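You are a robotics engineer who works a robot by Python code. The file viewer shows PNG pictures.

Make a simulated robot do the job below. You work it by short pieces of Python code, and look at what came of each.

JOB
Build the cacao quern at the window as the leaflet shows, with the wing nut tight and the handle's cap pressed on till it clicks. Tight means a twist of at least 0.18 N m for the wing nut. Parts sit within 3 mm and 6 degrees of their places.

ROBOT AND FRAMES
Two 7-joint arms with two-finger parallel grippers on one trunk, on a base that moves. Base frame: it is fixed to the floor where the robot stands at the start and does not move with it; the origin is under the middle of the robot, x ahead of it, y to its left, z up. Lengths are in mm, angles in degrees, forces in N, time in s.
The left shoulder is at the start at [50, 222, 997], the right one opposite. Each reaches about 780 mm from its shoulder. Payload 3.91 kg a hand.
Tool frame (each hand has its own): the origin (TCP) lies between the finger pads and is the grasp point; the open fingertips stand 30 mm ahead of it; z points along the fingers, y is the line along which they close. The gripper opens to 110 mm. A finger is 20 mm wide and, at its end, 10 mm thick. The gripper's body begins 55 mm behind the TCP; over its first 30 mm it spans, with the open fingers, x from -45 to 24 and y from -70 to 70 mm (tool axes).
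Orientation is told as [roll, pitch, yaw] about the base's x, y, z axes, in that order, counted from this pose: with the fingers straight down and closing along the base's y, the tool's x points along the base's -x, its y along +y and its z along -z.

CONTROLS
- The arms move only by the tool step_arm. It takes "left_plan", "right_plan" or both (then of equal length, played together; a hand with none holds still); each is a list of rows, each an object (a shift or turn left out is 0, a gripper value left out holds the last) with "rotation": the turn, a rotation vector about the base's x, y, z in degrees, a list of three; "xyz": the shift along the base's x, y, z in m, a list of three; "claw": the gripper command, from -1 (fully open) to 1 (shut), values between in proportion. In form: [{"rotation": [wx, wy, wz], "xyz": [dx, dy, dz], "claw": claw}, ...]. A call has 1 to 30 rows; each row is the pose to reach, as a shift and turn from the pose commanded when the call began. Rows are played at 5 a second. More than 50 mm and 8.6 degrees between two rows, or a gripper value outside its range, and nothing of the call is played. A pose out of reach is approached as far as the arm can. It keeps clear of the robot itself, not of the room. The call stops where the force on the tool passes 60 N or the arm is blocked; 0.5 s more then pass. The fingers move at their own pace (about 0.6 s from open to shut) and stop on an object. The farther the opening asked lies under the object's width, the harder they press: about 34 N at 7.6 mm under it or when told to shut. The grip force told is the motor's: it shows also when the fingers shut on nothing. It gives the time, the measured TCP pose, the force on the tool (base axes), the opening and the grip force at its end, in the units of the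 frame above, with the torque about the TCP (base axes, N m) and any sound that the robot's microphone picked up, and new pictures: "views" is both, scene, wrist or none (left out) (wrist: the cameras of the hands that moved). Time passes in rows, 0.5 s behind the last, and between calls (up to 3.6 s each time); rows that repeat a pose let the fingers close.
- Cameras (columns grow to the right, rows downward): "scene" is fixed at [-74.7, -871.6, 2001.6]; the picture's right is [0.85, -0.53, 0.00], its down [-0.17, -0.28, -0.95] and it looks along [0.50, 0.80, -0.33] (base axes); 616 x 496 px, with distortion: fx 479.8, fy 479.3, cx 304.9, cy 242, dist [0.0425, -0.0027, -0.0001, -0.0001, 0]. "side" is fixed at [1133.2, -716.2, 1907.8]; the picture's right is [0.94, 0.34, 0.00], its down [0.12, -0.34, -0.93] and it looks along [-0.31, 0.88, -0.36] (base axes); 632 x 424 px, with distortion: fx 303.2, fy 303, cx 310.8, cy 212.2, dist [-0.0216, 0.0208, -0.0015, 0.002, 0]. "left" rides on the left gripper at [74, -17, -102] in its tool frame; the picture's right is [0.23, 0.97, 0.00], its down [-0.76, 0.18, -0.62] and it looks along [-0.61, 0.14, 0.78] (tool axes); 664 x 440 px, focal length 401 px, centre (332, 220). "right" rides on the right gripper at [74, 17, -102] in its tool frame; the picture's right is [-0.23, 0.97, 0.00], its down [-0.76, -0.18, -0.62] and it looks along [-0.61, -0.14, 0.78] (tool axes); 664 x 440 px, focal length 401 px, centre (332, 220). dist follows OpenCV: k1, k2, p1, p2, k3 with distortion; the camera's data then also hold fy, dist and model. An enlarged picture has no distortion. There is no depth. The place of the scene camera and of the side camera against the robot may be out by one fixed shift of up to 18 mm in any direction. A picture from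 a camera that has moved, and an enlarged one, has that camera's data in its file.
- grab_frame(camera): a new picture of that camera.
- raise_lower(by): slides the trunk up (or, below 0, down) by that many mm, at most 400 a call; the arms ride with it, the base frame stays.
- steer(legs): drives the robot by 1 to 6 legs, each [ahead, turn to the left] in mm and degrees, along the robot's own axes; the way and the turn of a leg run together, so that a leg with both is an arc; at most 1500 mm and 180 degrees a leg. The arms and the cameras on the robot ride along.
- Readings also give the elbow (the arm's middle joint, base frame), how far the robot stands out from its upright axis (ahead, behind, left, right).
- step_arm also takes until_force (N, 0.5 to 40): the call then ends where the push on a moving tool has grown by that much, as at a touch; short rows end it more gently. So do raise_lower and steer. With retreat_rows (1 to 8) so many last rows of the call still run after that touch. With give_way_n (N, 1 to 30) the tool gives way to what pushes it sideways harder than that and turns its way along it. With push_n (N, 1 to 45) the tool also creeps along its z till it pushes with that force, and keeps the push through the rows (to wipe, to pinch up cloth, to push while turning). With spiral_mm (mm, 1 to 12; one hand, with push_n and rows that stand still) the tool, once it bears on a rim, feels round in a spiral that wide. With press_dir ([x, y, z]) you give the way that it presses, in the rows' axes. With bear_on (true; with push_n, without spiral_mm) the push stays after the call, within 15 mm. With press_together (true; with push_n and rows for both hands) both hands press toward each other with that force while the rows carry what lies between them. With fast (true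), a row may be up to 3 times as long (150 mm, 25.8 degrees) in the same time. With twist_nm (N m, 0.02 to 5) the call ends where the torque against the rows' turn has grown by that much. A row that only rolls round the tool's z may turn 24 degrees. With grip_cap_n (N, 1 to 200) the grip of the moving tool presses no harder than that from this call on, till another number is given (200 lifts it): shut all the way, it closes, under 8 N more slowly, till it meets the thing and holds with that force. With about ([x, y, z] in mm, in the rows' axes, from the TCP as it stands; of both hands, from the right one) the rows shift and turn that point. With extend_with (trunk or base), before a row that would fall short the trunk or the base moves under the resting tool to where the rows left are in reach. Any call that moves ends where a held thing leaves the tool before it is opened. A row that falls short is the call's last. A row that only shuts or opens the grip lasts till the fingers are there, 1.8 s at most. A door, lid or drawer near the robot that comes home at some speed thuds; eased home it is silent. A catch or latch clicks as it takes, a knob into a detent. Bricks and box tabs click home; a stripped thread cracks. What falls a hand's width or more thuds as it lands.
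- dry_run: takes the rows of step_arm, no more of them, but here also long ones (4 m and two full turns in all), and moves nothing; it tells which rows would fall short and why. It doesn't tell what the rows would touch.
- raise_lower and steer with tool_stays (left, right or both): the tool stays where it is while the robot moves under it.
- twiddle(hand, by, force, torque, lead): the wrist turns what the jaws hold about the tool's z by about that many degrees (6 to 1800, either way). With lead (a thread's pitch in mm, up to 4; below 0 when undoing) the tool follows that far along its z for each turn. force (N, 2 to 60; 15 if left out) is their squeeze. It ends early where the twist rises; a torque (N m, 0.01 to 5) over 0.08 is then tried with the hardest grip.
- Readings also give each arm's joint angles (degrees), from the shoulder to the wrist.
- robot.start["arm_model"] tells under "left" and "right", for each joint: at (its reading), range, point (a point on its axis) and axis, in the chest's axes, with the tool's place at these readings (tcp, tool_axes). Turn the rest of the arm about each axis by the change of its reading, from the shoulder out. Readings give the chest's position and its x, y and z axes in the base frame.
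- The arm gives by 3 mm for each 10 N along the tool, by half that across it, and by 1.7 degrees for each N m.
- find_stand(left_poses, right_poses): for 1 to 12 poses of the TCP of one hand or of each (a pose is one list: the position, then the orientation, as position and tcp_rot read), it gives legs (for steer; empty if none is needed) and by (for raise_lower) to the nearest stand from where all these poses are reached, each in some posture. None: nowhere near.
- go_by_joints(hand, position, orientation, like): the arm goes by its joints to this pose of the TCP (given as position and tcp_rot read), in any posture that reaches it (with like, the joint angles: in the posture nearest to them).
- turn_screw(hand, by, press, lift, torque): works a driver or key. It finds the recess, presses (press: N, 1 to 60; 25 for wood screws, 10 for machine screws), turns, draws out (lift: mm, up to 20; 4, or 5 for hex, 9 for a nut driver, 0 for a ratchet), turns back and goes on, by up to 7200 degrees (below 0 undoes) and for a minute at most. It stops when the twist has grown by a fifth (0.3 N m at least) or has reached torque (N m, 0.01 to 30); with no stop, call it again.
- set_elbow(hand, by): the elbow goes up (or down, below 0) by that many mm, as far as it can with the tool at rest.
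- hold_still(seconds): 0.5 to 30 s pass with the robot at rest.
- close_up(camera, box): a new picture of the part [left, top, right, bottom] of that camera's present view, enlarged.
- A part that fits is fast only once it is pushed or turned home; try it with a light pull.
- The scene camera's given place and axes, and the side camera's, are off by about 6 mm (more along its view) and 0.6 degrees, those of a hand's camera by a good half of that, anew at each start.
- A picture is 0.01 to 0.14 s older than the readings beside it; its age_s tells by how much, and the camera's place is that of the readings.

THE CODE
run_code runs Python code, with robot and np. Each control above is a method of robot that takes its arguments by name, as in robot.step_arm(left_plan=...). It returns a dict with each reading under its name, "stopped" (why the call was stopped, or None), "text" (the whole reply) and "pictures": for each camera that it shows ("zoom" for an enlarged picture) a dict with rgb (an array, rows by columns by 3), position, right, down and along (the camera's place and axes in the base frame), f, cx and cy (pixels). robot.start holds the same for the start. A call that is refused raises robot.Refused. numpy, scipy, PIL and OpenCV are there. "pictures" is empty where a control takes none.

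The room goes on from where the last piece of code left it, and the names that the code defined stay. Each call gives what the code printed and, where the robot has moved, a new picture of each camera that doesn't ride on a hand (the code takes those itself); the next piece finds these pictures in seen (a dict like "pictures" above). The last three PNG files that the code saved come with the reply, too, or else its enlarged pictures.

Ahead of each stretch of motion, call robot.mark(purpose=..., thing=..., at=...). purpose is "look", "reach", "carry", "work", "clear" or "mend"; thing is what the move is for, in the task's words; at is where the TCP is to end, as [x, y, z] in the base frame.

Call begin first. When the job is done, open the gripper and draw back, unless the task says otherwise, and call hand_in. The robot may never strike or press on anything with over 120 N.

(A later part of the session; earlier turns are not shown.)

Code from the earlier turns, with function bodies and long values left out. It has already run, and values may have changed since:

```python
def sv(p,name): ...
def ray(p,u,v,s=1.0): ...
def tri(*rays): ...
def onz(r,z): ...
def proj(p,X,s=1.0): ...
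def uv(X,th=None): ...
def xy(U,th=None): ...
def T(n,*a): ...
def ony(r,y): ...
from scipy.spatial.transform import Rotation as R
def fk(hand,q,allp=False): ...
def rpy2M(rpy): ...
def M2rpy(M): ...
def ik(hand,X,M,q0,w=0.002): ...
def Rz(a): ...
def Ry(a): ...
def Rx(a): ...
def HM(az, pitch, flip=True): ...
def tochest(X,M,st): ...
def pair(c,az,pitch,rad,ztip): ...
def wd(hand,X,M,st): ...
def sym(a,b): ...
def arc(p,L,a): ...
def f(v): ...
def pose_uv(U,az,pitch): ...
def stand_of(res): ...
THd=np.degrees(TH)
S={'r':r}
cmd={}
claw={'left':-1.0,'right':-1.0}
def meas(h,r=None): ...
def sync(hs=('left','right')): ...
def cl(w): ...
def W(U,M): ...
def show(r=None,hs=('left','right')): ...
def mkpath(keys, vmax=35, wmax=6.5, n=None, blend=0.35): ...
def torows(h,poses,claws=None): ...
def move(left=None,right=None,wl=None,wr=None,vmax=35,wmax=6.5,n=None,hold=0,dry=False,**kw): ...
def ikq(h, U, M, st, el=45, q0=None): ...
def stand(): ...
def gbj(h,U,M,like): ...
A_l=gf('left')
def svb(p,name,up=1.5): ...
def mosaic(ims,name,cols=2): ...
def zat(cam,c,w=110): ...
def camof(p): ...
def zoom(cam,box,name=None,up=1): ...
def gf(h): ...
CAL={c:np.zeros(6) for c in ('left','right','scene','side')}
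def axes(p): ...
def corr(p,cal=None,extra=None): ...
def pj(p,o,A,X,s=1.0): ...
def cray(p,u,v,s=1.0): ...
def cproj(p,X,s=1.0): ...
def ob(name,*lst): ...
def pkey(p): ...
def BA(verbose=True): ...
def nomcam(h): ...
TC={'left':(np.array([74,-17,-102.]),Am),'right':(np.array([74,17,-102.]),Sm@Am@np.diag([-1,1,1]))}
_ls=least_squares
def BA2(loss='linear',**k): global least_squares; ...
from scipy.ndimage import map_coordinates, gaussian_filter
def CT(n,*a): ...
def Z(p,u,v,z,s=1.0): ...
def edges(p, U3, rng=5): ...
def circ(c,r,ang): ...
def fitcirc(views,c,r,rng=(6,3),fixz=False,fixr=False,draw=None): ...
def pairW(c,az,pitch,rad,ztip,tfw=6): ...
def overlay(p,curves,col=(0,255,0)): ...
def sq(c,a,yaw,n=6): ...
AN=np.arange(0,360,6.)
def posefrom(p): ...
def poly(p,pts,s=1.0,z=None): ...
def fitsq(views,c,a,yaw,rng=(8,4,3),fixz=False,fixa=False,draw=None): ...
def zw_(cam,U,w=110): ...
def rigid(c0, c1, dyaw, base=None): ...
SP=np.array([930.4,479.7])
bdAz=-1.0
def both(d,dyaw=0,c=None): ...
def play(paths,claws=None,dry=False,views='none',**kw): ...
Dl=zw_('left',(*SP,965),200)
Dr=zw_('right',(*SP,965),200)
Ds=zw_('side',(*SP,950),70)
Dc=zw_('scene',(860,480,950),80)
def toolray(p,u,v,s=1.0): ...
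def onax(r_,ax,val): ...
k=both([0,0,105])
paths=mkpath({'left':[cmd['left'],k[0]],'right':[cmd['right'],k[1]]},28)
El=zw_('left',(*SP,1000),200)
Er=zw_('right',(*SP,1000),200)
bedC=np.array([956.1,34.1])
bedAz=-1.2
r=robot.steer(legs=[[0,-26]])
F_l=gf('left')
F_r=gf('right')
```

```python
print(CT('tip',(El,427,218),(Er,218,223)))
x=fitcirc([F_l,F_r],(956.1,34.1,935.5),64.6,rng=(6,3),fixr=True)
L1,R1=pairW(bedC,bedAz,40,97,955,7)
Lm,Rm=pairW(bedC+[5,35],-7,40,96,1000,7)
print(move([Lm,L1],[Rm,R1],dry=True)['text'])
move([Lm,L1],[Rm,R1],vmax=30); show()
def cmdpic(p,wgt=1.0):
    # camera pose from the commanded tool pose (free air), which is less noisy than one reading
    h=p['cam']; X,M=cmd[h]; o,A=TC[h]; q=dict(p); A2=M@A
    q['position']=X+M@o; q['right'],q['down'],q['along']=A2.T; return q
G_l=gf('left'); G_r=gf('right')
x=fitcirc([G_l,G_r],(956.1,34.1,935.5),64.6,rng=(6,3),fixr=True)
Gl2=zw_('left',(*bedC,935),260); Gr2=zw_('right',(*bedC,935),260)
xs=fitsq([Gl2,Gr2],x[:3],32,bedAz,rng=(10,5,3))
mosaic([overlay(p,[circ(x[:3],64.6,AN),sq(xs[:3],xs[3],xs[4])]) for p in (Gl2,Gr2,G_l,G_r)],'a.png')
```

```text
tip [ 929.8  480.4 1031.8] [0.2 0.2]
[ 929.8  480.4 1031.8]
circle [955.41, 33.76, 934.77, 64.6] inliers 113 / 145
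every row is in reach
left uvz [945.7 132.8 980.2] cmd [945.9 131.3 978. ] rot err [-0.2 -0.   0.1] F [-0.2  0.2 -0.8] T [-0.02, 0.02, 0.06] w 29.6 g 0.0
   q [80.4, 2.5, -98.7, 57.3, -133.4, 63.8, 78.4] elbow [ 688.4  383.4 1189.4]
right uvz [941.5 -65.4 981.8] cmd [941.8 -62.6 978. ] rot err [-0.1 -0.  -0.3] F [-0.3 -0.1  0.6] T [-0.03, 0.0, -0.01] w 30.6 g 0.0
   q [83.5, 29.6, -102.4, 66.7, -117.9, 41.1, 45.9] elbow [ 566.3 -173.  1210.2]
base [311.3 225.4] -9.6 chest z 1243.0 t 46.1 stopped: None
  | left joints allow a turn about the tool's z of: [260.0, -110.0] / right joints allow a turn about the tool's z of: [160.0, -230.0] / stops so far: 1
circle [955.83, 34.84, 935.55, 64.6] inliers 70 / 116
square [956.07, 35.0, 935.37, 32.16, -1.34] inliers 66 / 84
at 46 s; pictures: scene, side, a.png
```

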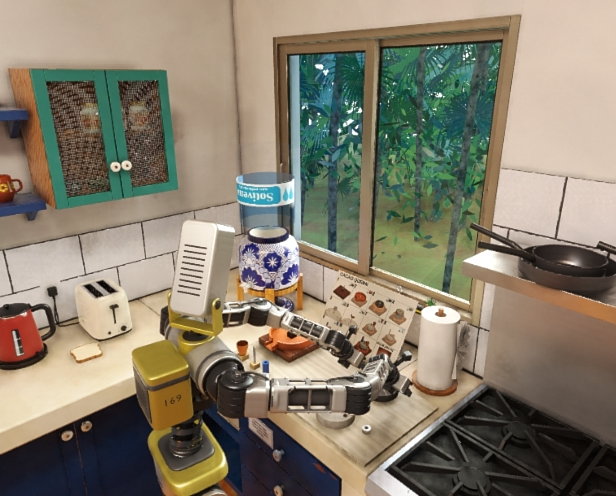

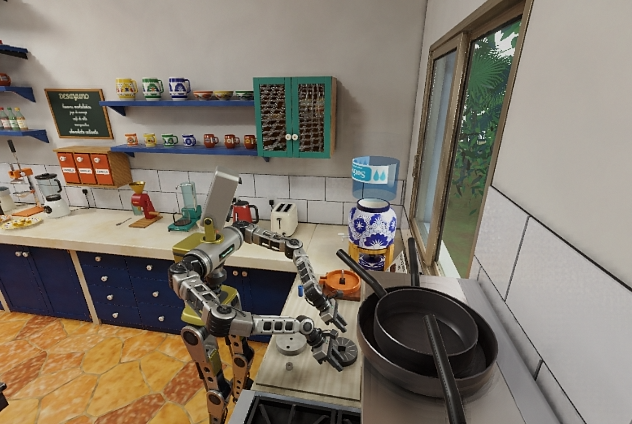

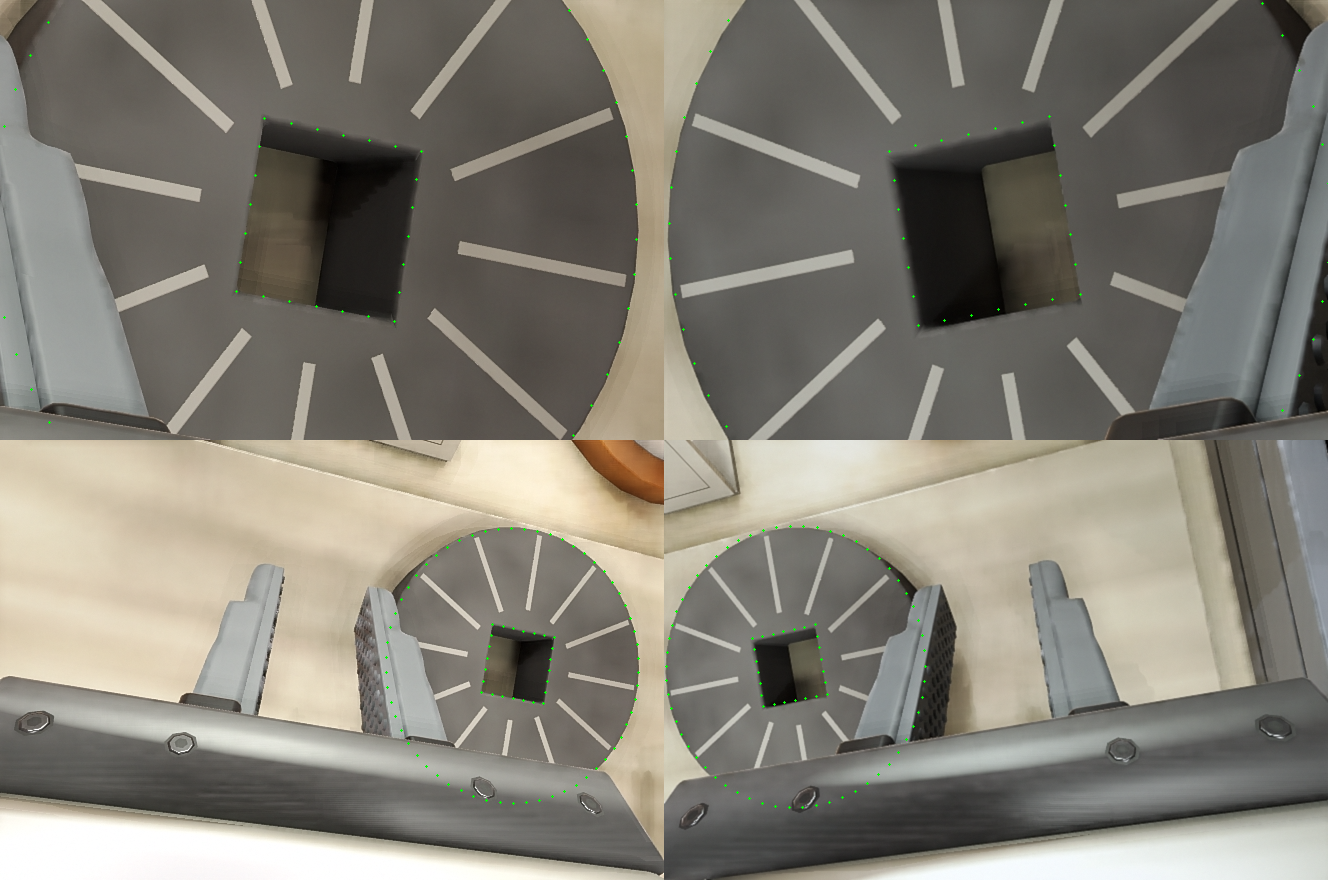

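```python
def fitpts(p,pairs):
    # translation of the camera that makes known points fit; returns the true tool position (counter frame)
    Xs=np.array([a for a,_ in pairs]); px=np.array([b for _,b in pairs],float); o,A=corr(p)
    s=_ls(lambda t:(pj(p,o+t,A,Xs)-px).ravel(),np.zeros(3)); X,M=posefrom(p)
    return uv(X+s.x),uv(s.x),np.abs(s.fun).max()
def gpt(a,rr): return xy(np.r_[956.1,34.2,935.7]+Rz(90-1.2-a)@[rr,0,0])
pl_=[(gpt(0,26.3),(200,195)),(gpt(30,26.3),(230,128)),(gpt(60,26.3),(286,86)),(gpt(90,26.3),(355,83)),(gpt(120,26.3),(415,115)),(gpt(150,26.3),(453,175)),(gpt(150,61.8),(612,114)),(gpt(180,26.3),(458,247)),(gpt(180,61.8),(625,281)),(gpt(210,26.3),(431,313)),(gpt(240,26.3),(377,356)),(gpt(270,26.3),(309,364)),(gpt(300,26.3),(246,331)),(gpt(330,26.3),(207,271))]
pr_=[(gpt(0,26.3),(189,256)),(gpt(0,61.8),(18,292)),(gpt(30,26.3),(194,182)),(gpt(30,61.8),(30,119)),(gpt(60,26.3),(232,121)),(gpt(90,26.3),(294,86)),(gpt(120,26.3),(365,90)),(gpt(150,26.3),(423,133)),(gpt(180,26.3),(454,201)),(gpt(210,26.3),(449,278)),(gpt(240,26.3),(408,341)),(gpt(270,26.3),(344,374)),(gpt(300,26.3),(273,366)),(gpt(330,26.3),(218,322))]
for h,p,q in (('left',Gl2,pl_),('right',Gr2,pr_)):
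    print(h,fitpts(p,q),'cmd',uv(cmd[h][0]),'pic',uv(posefrom(p)[0]),'read',uv(meas(h)[0]))
    print(h,'with cmd rot',fitpts(cmdpic(p),q))
```

```text
left (array([946.2, 133.2, 979.7]), array([ 0.4, -1.1, -0.9]), np.float64(2.773231339996755)) cmd [945.9 131.3 978. ] pic [945.7 134.3 980.6] read [945.7 132.8 980.2]
left with cmd rot (array([946. , 133.2, 980. ]), array([0.2, 1.9, 2. ]), np.float64(2.4249999302937795))
right (array([942.9, -65.2, 979.9]), array([ 1.5, -0.3, -0.9]), np.float64(1.8948843019521746)) cmd [941.8 -62.6 978. ] pic [941.4 -65.  980.9] read [941.5 -65.4 981.8]
right with cmd rot (array([943.4, -65.3, 979.5]), array([ 1.6, -2.6,  1.5]), np.float64(2.420685864338907))
at 46 s; pictures: none, as the robot has not moved
```

```python
cmd['left']=(xy([946.1,133.2,979.8]),cmd['left'][1]); cmd['right']=(xy([943.1,-65.2,979.7]),cmd['right'][1])
bedC=np.array([956.1,34.2]); bedAz=-1.25
La,Ra=pairW(bedC,bedAz,40,95,940,7); L2,R2=pairW(bedC,bedAz,40,92,926,7)
robot.mark(purpose='reach',thing='bed stone',at=[float(v) for v in L2[0]])
move([La,L2],[Ra,R2],vmax=14); show()
H_l=gf('left'); H_r=gf('right')
x=fitcirc([H_l,H_r],(956.1,34.1,935.5),64.6,rng=(6,3),fixr=True)
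if np.linalg.norm(x[:2]-bedC)<2.5:
    rows=[{} for _ in range(5)]
    z0=[{'xyz':[0,0,0],'rotation':[0,0,0]}]*5
    r=robot.step_arm(left_plan=z0,right_plan=z0,push_n=25,press_together=True); S['r']=r; show()
H_l=gf('left'); H_r=gf('right'); Hs=zw_('side',(*bedC,930),60)
mosaic([H_l,H_r,Hs],'a.png')
```

```text
left uvz [945.8 127.7 949.4] cmd [945.8 126.4 949. ] rot err [-0.2  0.1  0. ] F [-0.3  0.4  0.5] T [0.02, 0.01, -0.04] w 29.6 g 0.0
   q [77.8, -0.6, -101.2, 51.8, -134.0, 59.9, 79.3] elbow [ 682.6  367.8 1177.4]
right uvz [941.4 -56.  949.9] cmd [941.8 -57.5 949. ] rot err [-0.1 -0.  -0.3] F [-0.9 -0.4 -0.1] T [-0.01, 0.0, 0.02] w 30.6 g 0.0
   q [82.0, 27.4, -106.4, 64.8, -120.1, 37.4, 50.4] elbow [ 572.9 -166.3 1197.4]
base [311.3 225.4] -9.6 chest z 1243.0 t 47.2 stopped: None
  | left joints allow a turn about the tool's z of: [260.0, -110.0] / right joints allow a turn about the tool's z of: [160.0, -240.0] / stops so far: 1
circle [955.64, 35.03, 935.63, 64.6] inliers 50 / 88
left uvz [949.2 121.2 949.6] cmd [945.8 126.4 949. ] rot err [1.3 0.3 1.5] F [-1.5 24.3  4.1] T [0.35, 0.06, 0.1] w 26.1 g 0.0
   q [77.4, -4.2, -101.0, 45.9, -133.4, 60.7, 77.6] elbow [ 675.7  347.8 1175. ]
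right uvz [940.4 -52.7 951.2] cmd [941.8 -57.5 949. ] rot err [-1.6 -0.5 -1.8] F [ -0.4 -23.3   0.9] T [-0.37, -0.03, -0.2] w 27.0 g 0.1
   q [81.9, 26.3, -106.4, 65.0, -123.4, 39.7, 53.9] elbow [ 575.5 -157.7 1197. ]
base [311.3 225.4] -9.6 chest z 1243.4 t 48.5 stopped: None
  | left joints allow a turn about the tool's z of: [260.0, -110.0] / right joints allow a turn about the tool's z of: [160.0, -240.0] / stops so far: 1
at 49 s; pictures: scene, side, a.png
```

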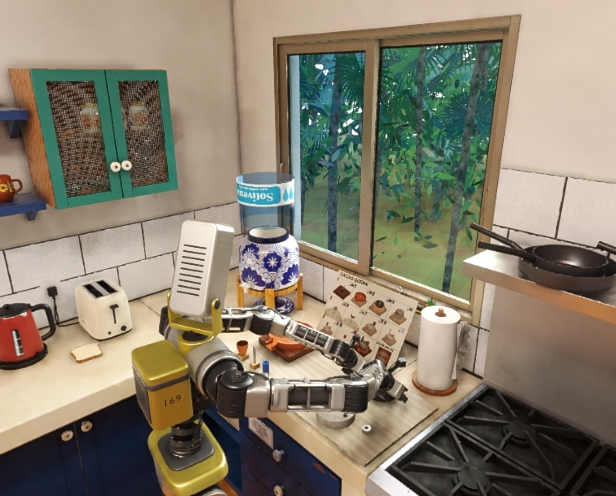

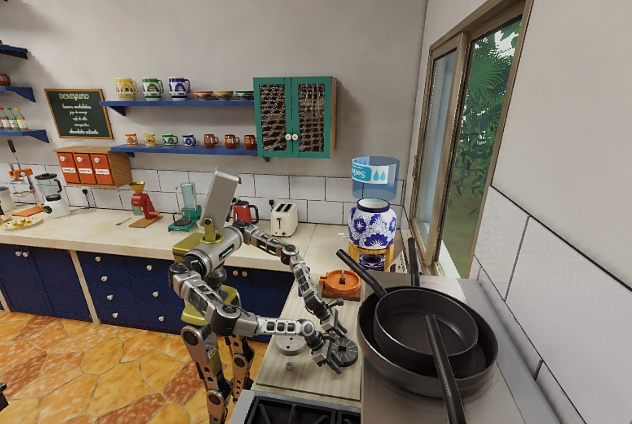

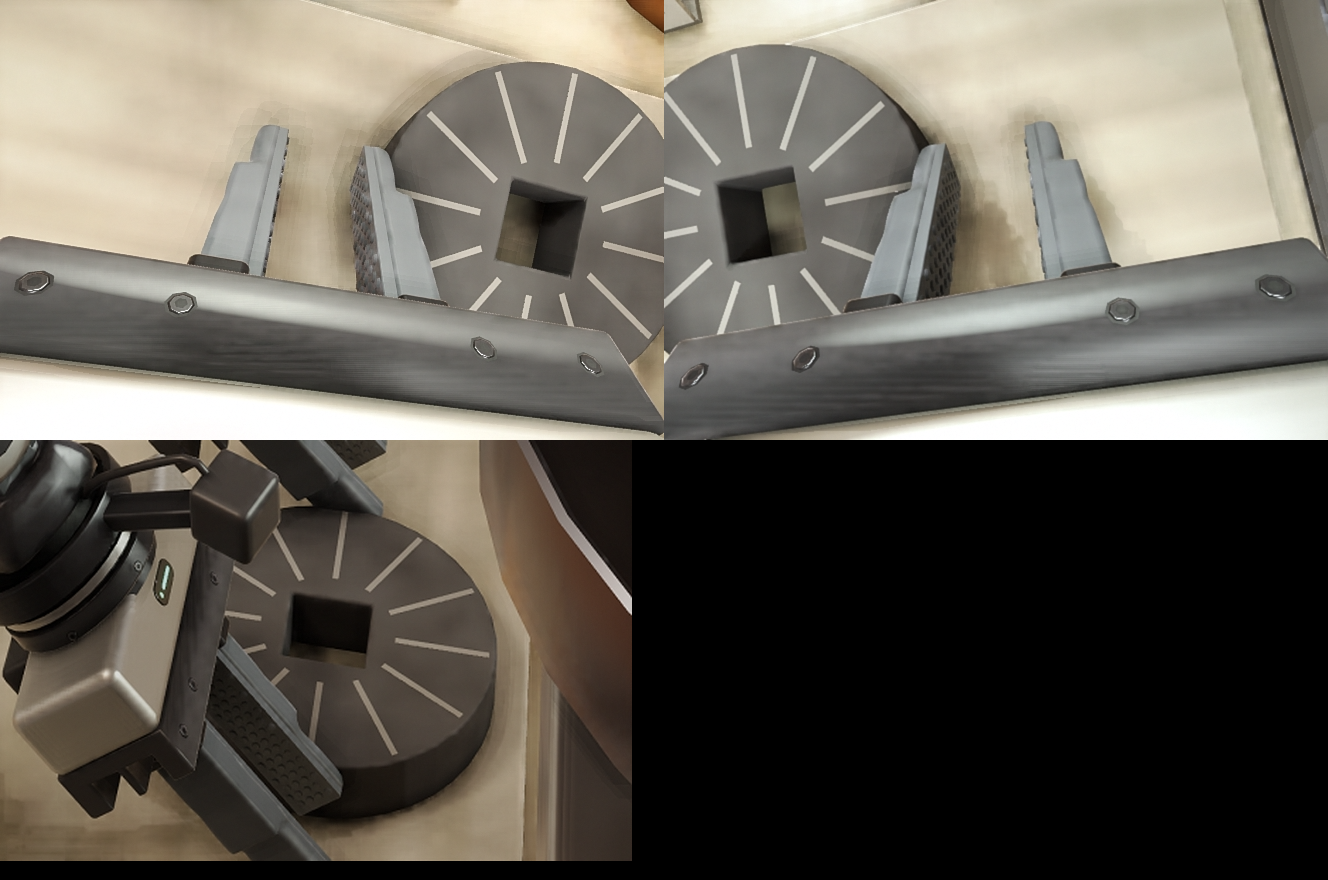

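```python
def rv(M): return np.degrees(R.from_matrix(M).as_rotvec())
fix={h:rv(cmd[h][1]@meas(h)[1].T) for h in cmd}; print(fix)
def ptrows(dl,rl,dr,rr):
    f=lambda d,r_:[{'xyz':[float(v)/1000 for v in a],'rotation':[float(v) for v in b]} for a,b in zip(d,r_)]
    return dict(left_plan=f(dl,rl),right_plan=f(dr,rr))
zs=[0,0,2,7,14,20]; ws=[.6,1,1,1,1,1]
d=[[0,0,z] for z in zs]
robot.mark(purpose='carry',thing='bed stone',at=[float(v) for v in pairW(SP,bdAz,40,88,965,7)[0][0]])
r=robot.step_arm(**ptrows(d,[fix['left']*w for w in ws],d,[fix['right']*w for w in ws]),push_n=25,press_together=True); S['r']=r; show()
H_l=gf('left'); H_r=gf('right'); Hs=zw_('side',(*bedC,945),60); Hc=zw_('scene',(*bedC,945),60)
mosaic([H_l,H_r,Hs,Hc],'a.png')
```

```text
{'left': array([-1.3, -0.3, -1.5]), 'right': array([1.6, 0.5, 1.8])}
left uvz [951.  120.2 966.2] cmd [945.8 126.4 949. ] rot err [0.7 0.5 0.1] F [-0.5 24.8 -3.5] T [0.47, 0.11, 0.16] w 26.2 g 0.1
   q [79.2, -2.2, -100.1, 49.5, -132.3, 61.4, 76.5] elbow [ 679.7  359.1 1184.4]
right uvz [940.6 -54.7 966.9] cmd [941.8 -57.5 949. ] rot err [-0.7  0.7 -0.6] F [  0.7 -25.6  -3.4] T [-0.56, -0.05, -0.43] w 26.8 g 0.1
   q [83.6, 27.5, -105.3, 66.0, -118.6, 40.4, 49.1] elbow [ 571.3 -161.1 1205.6]
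base [311.3 225.4] -9.6 chest z 1242.9 t 50.1 stopped: None
  | left joints allow a turn about the tool's z of: [260.0, -110.0] / right joints allow a turn about the tool's z of: [160.0, -230.0] / stops so far: 1
at 50 s; pictures: scene, side, a.png
```

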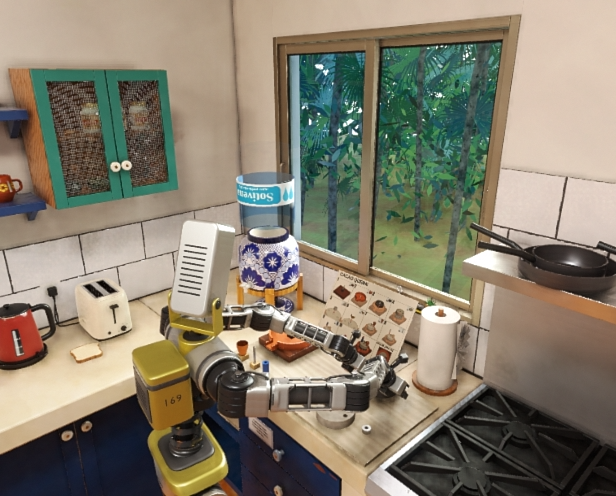

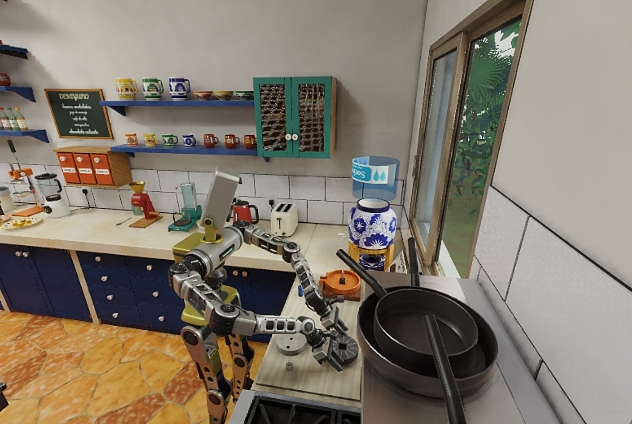

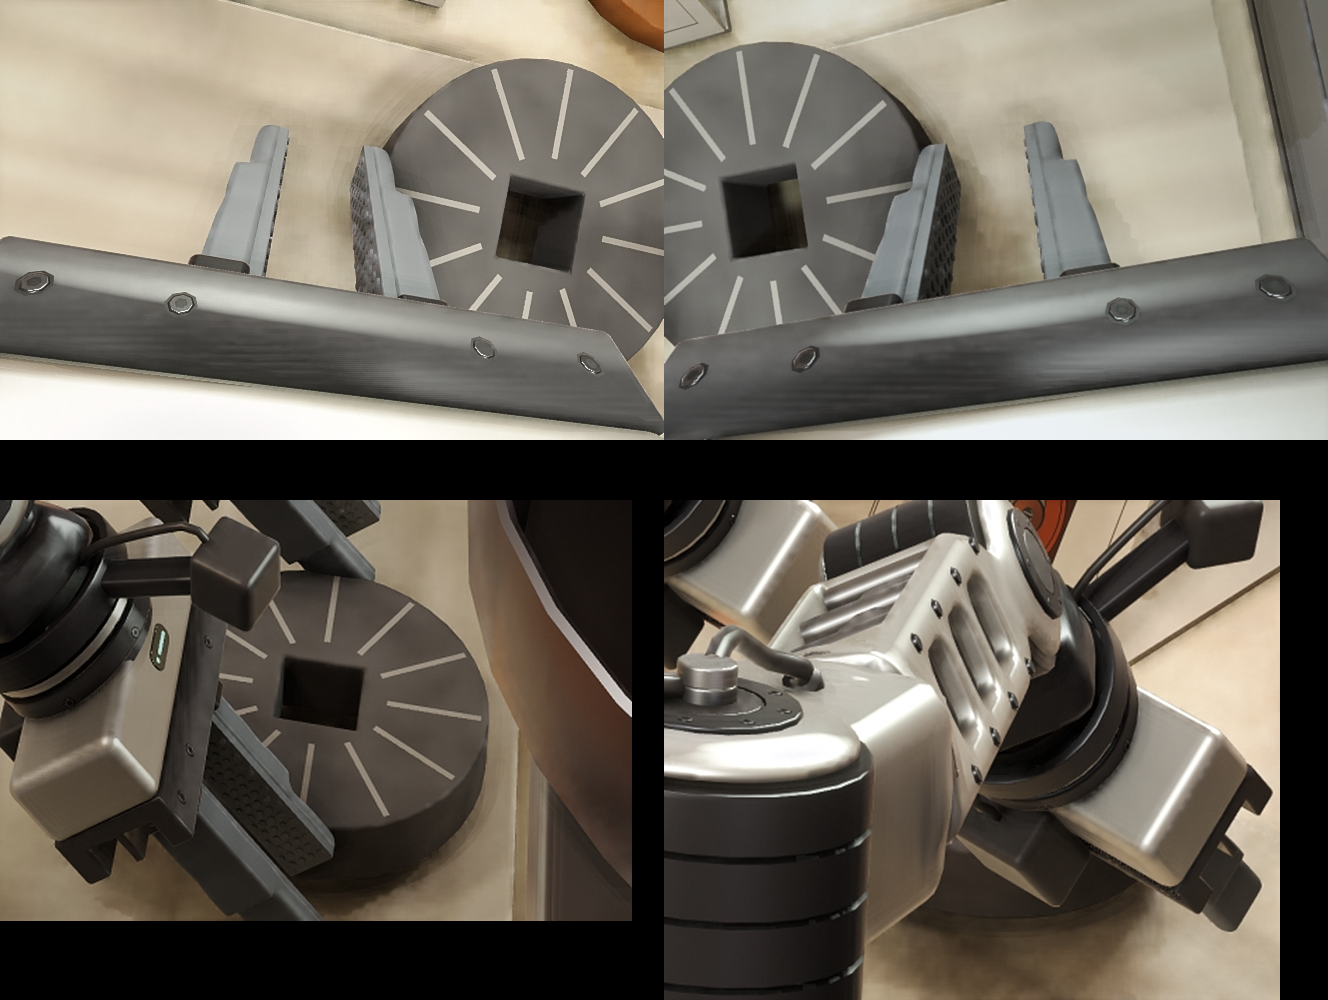

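```python
def line(a,b,n): return np.linspace(np.array(a,float),np.array(b,float),n)
def bedmodel():
    cv=[circ((0,0,-0.3),64.7,np.arange(0,360,4.))]
    for k in range(4): cv.append(line((16.05,-12,-0.3),(16.05,12,-0.3),8)@Rz(90*k).T)
    for k in range(12):
        for sg in (-1,1): cv.append(line((29,1.25*sg,0),(59,1.25*sg,0),7)@Rz(30*k).T)
    return cv
def fitobj(views,model,x0,rng=(6,3,2),free=(0,1,2,3,4,5),sig=0.8,draw=None,verbose=True):
    # x: centre (u,v,z), tilt about u, tilt about v, yaw
    x0=np.array(x0,float); free=list(free); nv=len(views); keys=sorted({pkey(p) for p in views}); y=np.r_[x0[free],np.zeros(3*len(keys))]
    def un(y):
        x=x0.copy(); x[free]=y[:len(free)]; return x,{k:y[len(free)+3*i:len(free)+3*i+3] for i,k in enumerate(keys)}
    def place(x,c): return x[:3]+c@(R.from_rotvec(np.radians([x[3],x[4],0])).as_matrix()@Rz(x[5])).T
    Q=Rz(THd)
    for rg in rng:
        x,off=un(y); data=[]
        for p in views:
            k=pkey(p); cs=[];qs=[];ns=[]
            img=gaussian_filter(np.asarray(p['rgb']).astype(float),(0.7,0.7,0)); H,Wd=img.shape[:2]; o,A=corr(p)
            for c in model:
                q=pj(p,o,A,(place(x,c)+off[k])@Q.T); t=np.gradient(q,axis=0); n=np.c_[t[:,1],-t[:,0]]; n/=np.linalg.norm(n,axis=1)[:,None]
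                d=np.arange(-rg,rg+.01,.25); pts=q[:,None]+d[None,:,None]*n[:,None]
                prof=np.stack([map_coordinates(img[...,ch],[pts[...,1],pts[...,0]],order=1,mode='nearest') for ch in range(3)],-1)
                g=gaussian_filter(np.linalg.norm(np.gradient(prof,axis=1),axis=2),(0,1.5))*np.exp(-(d/rg)**2*.7); kk=g.argmax(1)
                ok=(kk>0)&(kk<len(d)-1)&(g.max(1)>0.6)&(q.min(1)>rg+2)&(q[:,0]<Wd-rg-3)&(q[:,1]<H-rg-3)
                cs.append(c[ok]); qs.append(pts[np.arange(len(c)),kk][ok]); ns.append(n[ok])
            data.append((p,k,o,A,np.concatenate(cs),np.concatenate(qs),np.concatenate(ns)))
        def f(y):
            x,off=un(y)
            return np.concatenate([((pj(p,o,A,(place(x,c)+off[k])@Q.T)-q)*n).sum(1) for p,k,o,A,c,q,n in data]+[y[len(free):]/sig*0.3])
        s=_ls(f,y,loss='cauchy',f_scale=0.7); y=s.x
    x,off=un(y)
    if verbose: print('obj',np.round(x,2).tolist(),'inl',int((np.abs(s.fun)<1).sum()),'/',len(s.fun),{k[0]:np.round(v,1).tolist() for k,v in off.items()})
    if draw: mosaic([overlay(p,[place(x,c)+off[pkey(p)] for c in model]) for p in views],draw)
    return x,{k[0]:v for k,v in off.items()}
BM=bedmodel()
xb,off=fitobj([H_l,H_r,Hs],BM,(958,33.5,952,0,0,-2),rng=(8,4,3,2),draw='a.png')
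```

```text
obj [958.7, 34.04, 950.96, -0.31, 0.68, -3.0] inl 635 / 673 {'left': [-0.0, -0.0, 0.4], 'right': [0.1, -0.8, 0.6], 'side': [-0.0, 0.9, -1.8]}
at 50 s; pictures: a.png
```

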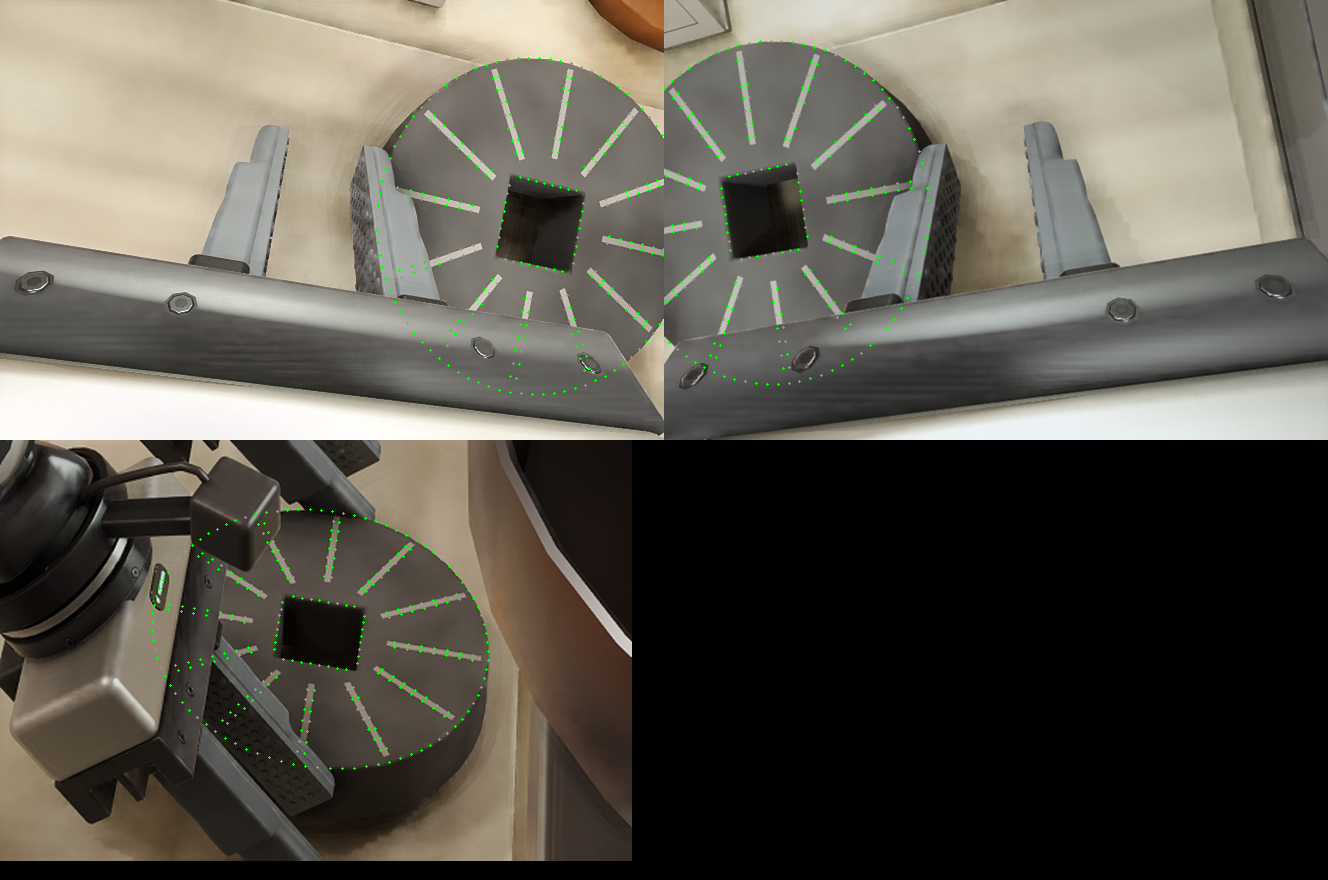

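```python
def carry(c,keys,vmax=20,wmax=3.5,push=25,hold=0,dry=False,n=None,**kw):
    # c: present centre (counter frame); keys: list of (centre, rotation matrix in the counter frame), relative to now
    Q=Rz(THd); ks=[(xy(c),np.eye(3))]+[(xy(a),Q@M@Q.T) for a,M in keys]
    p=mkpath({'o':ks},vmax,wmax,n)['o']; p+=[p[-1]]*hold
    rows=[{'xyz':[float(v) for v in (X-xy(c))/1000],'rotation':[float(v) for v in rv(M)]} for X,M in p]
    ab=[float(v) for v in xy(c)-meas('right')[0]]
    if dry:
        pl={}
        for h in ('left','right'):
            X0=meas(h)[0]; pl[h+'_plan']=[{'xyz':[float(v) for v in (X+M@(X0-xy(c))-X0)/1000],'rotation':[float(v) for v in rv(M)]} for X,M in p]
        return robot.dry_run(**pl)['text'],len(rows)
    r=robot.step_arm(left_plan=rows,right_plan=rows,about=ab,push_n=push,press_together=True,**kw); S['r']=r; sync(); return r
c=xb[:3].copy(); b=uv([*S['r']['robot x, y, heading'][:2],0]); turn=25.6
tgt=b+Rz(-turn)@(np.r_[SP,0]-b); tgt[2]=1072
keys=[(c+[0,15,60],Rz(-3)),(tgt,Rz(bdAz-turn-xb[5]))]
print(tgt,carry(c,keys,dry=True))
carry(c,keys); show()
r=S['r']
if r['left_ft_force'][2]+r['right_ft_force'][2]<-4.5 and not r['stopped']:
    r=robot.steer(legs=[[0,turn]]); S['r']=r; sync(); show()
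J_l=gf('left'); J_r=gf('right'); Js=zw_('side',(*SP,1040),70)
mosaic([J_l,J_r,Js],'a.png')
```

```text
[ 979.5  187.2 1072. ] ('every row is in reach', 13)
left uvz [ 994.3  279.8 1086.4] cmd [ 994.3  279.8 1086.4] rot err [0. 0. 0.] F [ 4.   9.7 -4.2] T [0.3, -0.07, 0.19] w 28.3 g 0.1
   q [89.2, 32.9, -90.4, 72.7, -108.9, 53.3, 30.7] elbow [ 681.3  538.2 1238.8]
right uvz [ 923.8  114.  1088.7] cmd [ 923.8  114.  1088.7] rot err [0. 0. 0.] F [-5.4 -9.1 -3.7] T [-0.29, 0.16, -0.08] w 29.0 g 0.0
   q [94.6, 4.1, -99.2, 66.4, -121.8, 75.7, 83.3] elbow [ 622.2  -51.3 1263.7]
base [311.3 225.4] -9.6 chest z 1243.0 t 53.1 stopped: None
  | left joints allow a turn about the tool's z of: [200.0, -150.0] / right joints allow a turn about the tool's z of: [110.0, -260.0] / stops so far: 1
left uvz [ 904.9  567.4 1087.7] cmd [ 904.9  567.4 1087.7] rot err [0. 0. 0.] F [-0.8 12.1 -4.6] T [0.3, 0.11, 0.21] w 28.3 g 0.1
   q [89.2, 32.9, -90.3, 72.7, -108.9, 53.3, 30.7] elbow [ 513.2  665.8 1238. ]
right uvz [ 913.8  389.4 1087.7] cmd [ 913.8  389.4 1087.7] rot err [0. 0. 0.] F [ -0.5 -11.1  -4.2] T [-0.32, -0.06, -0.12] w 29.0 g 0.1
   q [94.6, 4.1, -99.2, 66.5, -121.8, 75.7, 83.3] elbow [ 711.5  108.5 1267.2]
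base [311.7 227.5] 16.1 chest z 1242.9 t 58.6 stopped: None
  | stops so far: 1
at 59 s; pictures: scene, side, a.png
```

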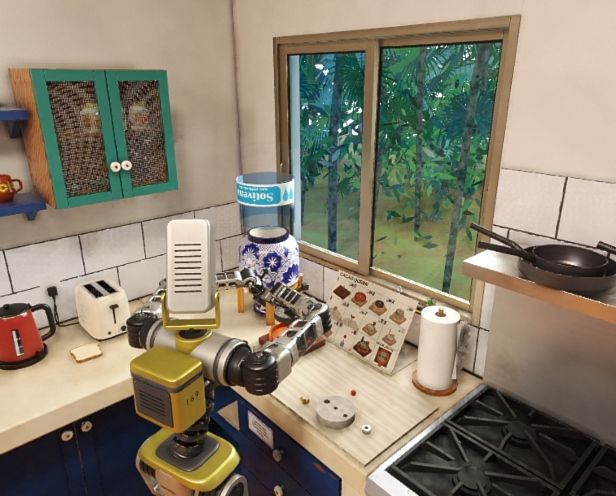

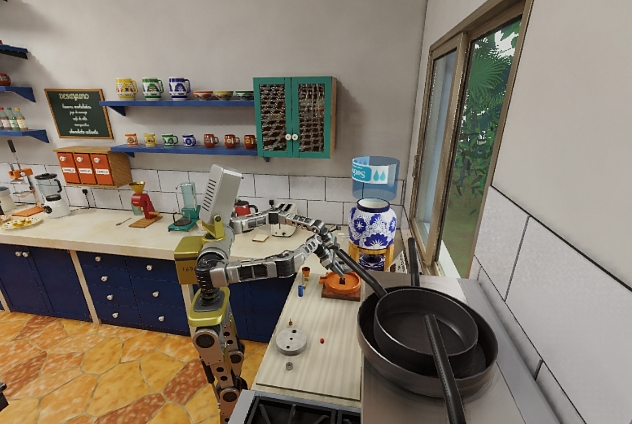

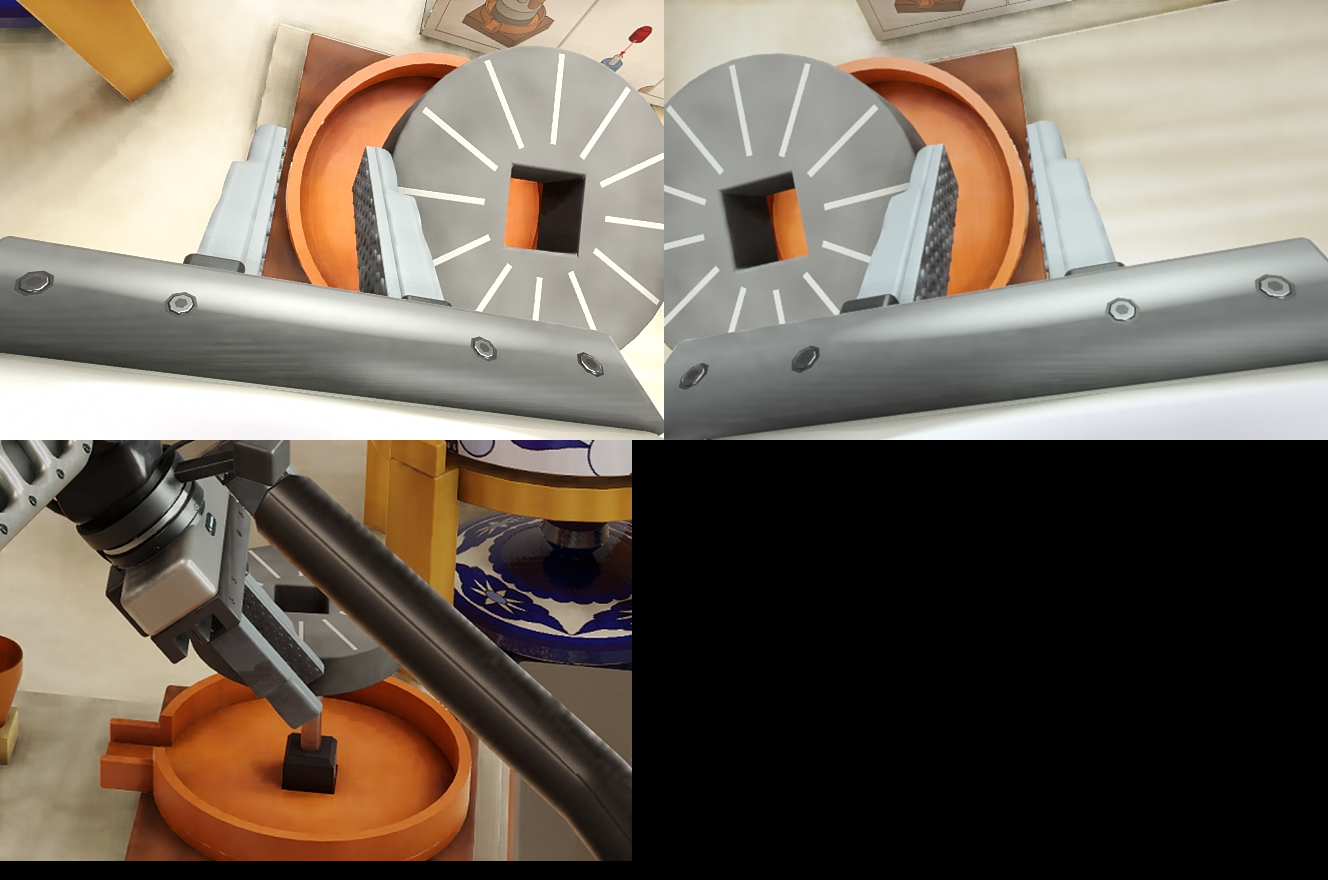

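```python
xb,off=fitobj([J_l,J_r],BM,(921,479,1072,0,0,3),rng=(14,8,4,3,2),draw='a.png')
def traymodel(): return [circ((0,0,0),95,np.arange(-165,165,3.)),circ((0,0,0),88,np.arange(-165,165,3.))]
TM=traymodel()
xt,offt=fitobj([J_l,J_r],TM,(930.2,480,971,0,0,-1),free=(0,1,2),rng=(6,3,2),draw='b.png')
xt2,_=fitobj([Js],TM,(930.2,480,971,0,0,-1),free=(0,1),rng=(6,3,2))
for h in cmd: print(h,M2rpy(Rz(-THd)@meas(h)[1]))
```

```text
obj [920.69, 479.9, 1074.58, -0.39, 0.56, 3.8] inl 432 / 450 {'left': [-0.6, 0.6, -0.7], 'right': [0.6, -0.6, 0.7]}
obj [929.78, 481.21, 973.1, 0.0, 0.0, -1.0] inl 242 / 281 {'left': [-0.8, 1.0, -0.1], 'right': [0.8, -1.0, 0.1]}
obj [930.52, 479.54, 971.0, 0.0, 0.0, -1.0] inl 184 / 199 {'side': [0.0, 0.0, 1.6]}
left [   0.8   39.6 -179.1]
right [  -0.7   39.7 -178.6]
at 59 s; pictures: a.png, b.png
```

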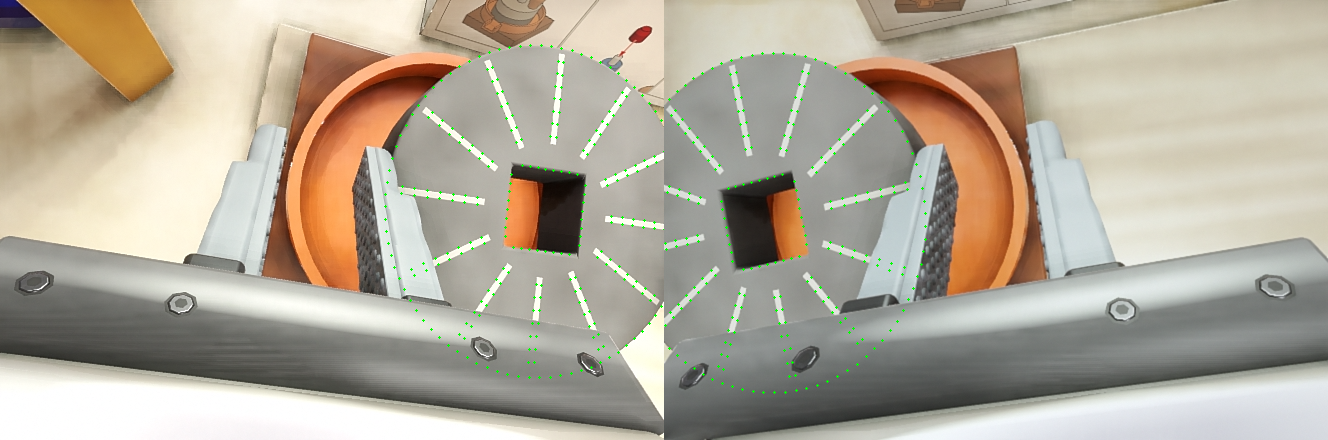

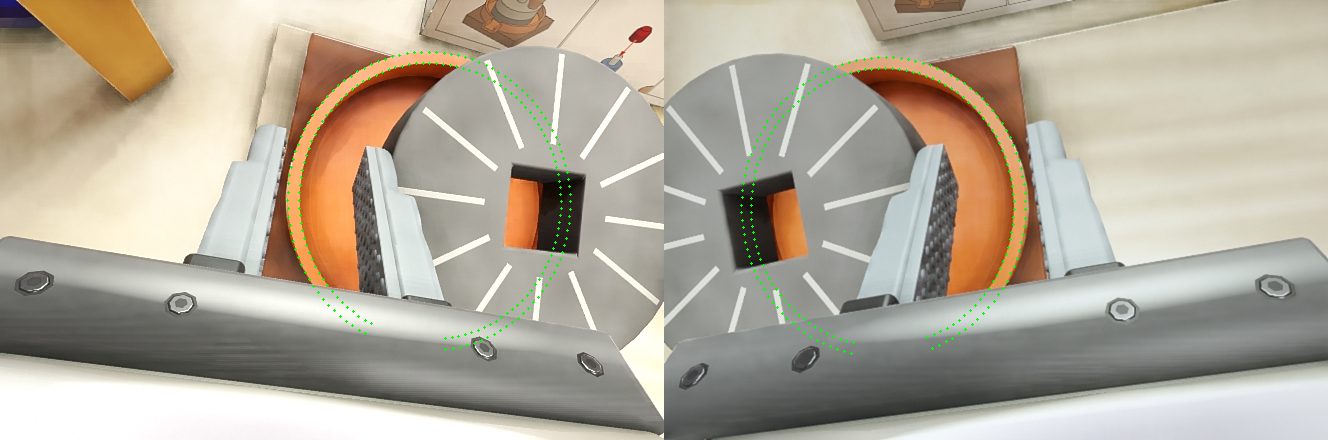

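```python
c=xb[:3].copy(); dd=np.r_[xt[:2]-xb[:2],0]
Mfix=Rz(bdAz-xb[5])
carry(c,[(c+dd+[0,0,-8],Mfix),(c+dd+[0,0,-67],Mfix)],vmax=13,wmax=2.5,hold=1); show()
J_l=gf('left'); J_r=gf('right'); Js=zw_('side',(*SP,1000),60)
xb,off=fitobj([J_l,J_r],BM,(930,481,1007,0,0,-1),rng=(12,8,4,3,2),draw='a.png')
xt,offt=fitobj([J_l,J_r],TM,(930.2,480,971,0,0,-1),free=(0,1,2),rng=(6,3,2))
Jl=zw_('left',(*SP,1020),200); Jr=zw_('right',(*SP,1020),200)
mosaic([Jl,Jr,Js],'b.png')
```

```text
left uvz [ 920.   569.4 1021.8] cmd [ 920.   569.4 1021.8] rot err [0. 0. 0.] F [ 1.5 24.5 -3.7] T [0.5, 0.19, 0.41] w 26.1 g 0.1
   q [82.2, 29.4, -90.9, 64.7, -109.1, 45.3, 23.1] elbow [ 522.2  651.1 1207.8]
right uvz [ 916.1  395.9 1022. ] cmd [ 916.1  395.9 1022. ] rot err [0. 0. 0.] F [ -0.9 -24.5  -3. ] T [-0.5, -0.04, -0.23] w 26.6 g 0.0
   q [87.7, -1.7, -102.7, 57.3, -126.0, 73.7, 88.9] elbow [ 700.5  135.7 1227.4]
base [311.7 227.5] 16.0 chest z 1242.9 t 60.8 stopped: None
  | left joints allow a turn about the tool's z of: [190.0, -160.0] / right joints allow a turn about the tool's z of: [100.0, -260.0] / stops so far: 1
obj [930.59, 481.71, 1007.86, -0.4, 0.38, 0.69] inl 430 / 449 {'left': [-0.0, 0.1, -0.4], 'right': [0.0, -0.1, 0.4]}
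obj [930.29, 479.99, 972.16, 0.0, 0.0, -1.0] inl 234 / 261 {'left': [-0.2, 0.4, -0.2], 'right': [0.2, -0.4, 0.2]}
at 61 s; pictures: scene, side, a.png, b.png
```

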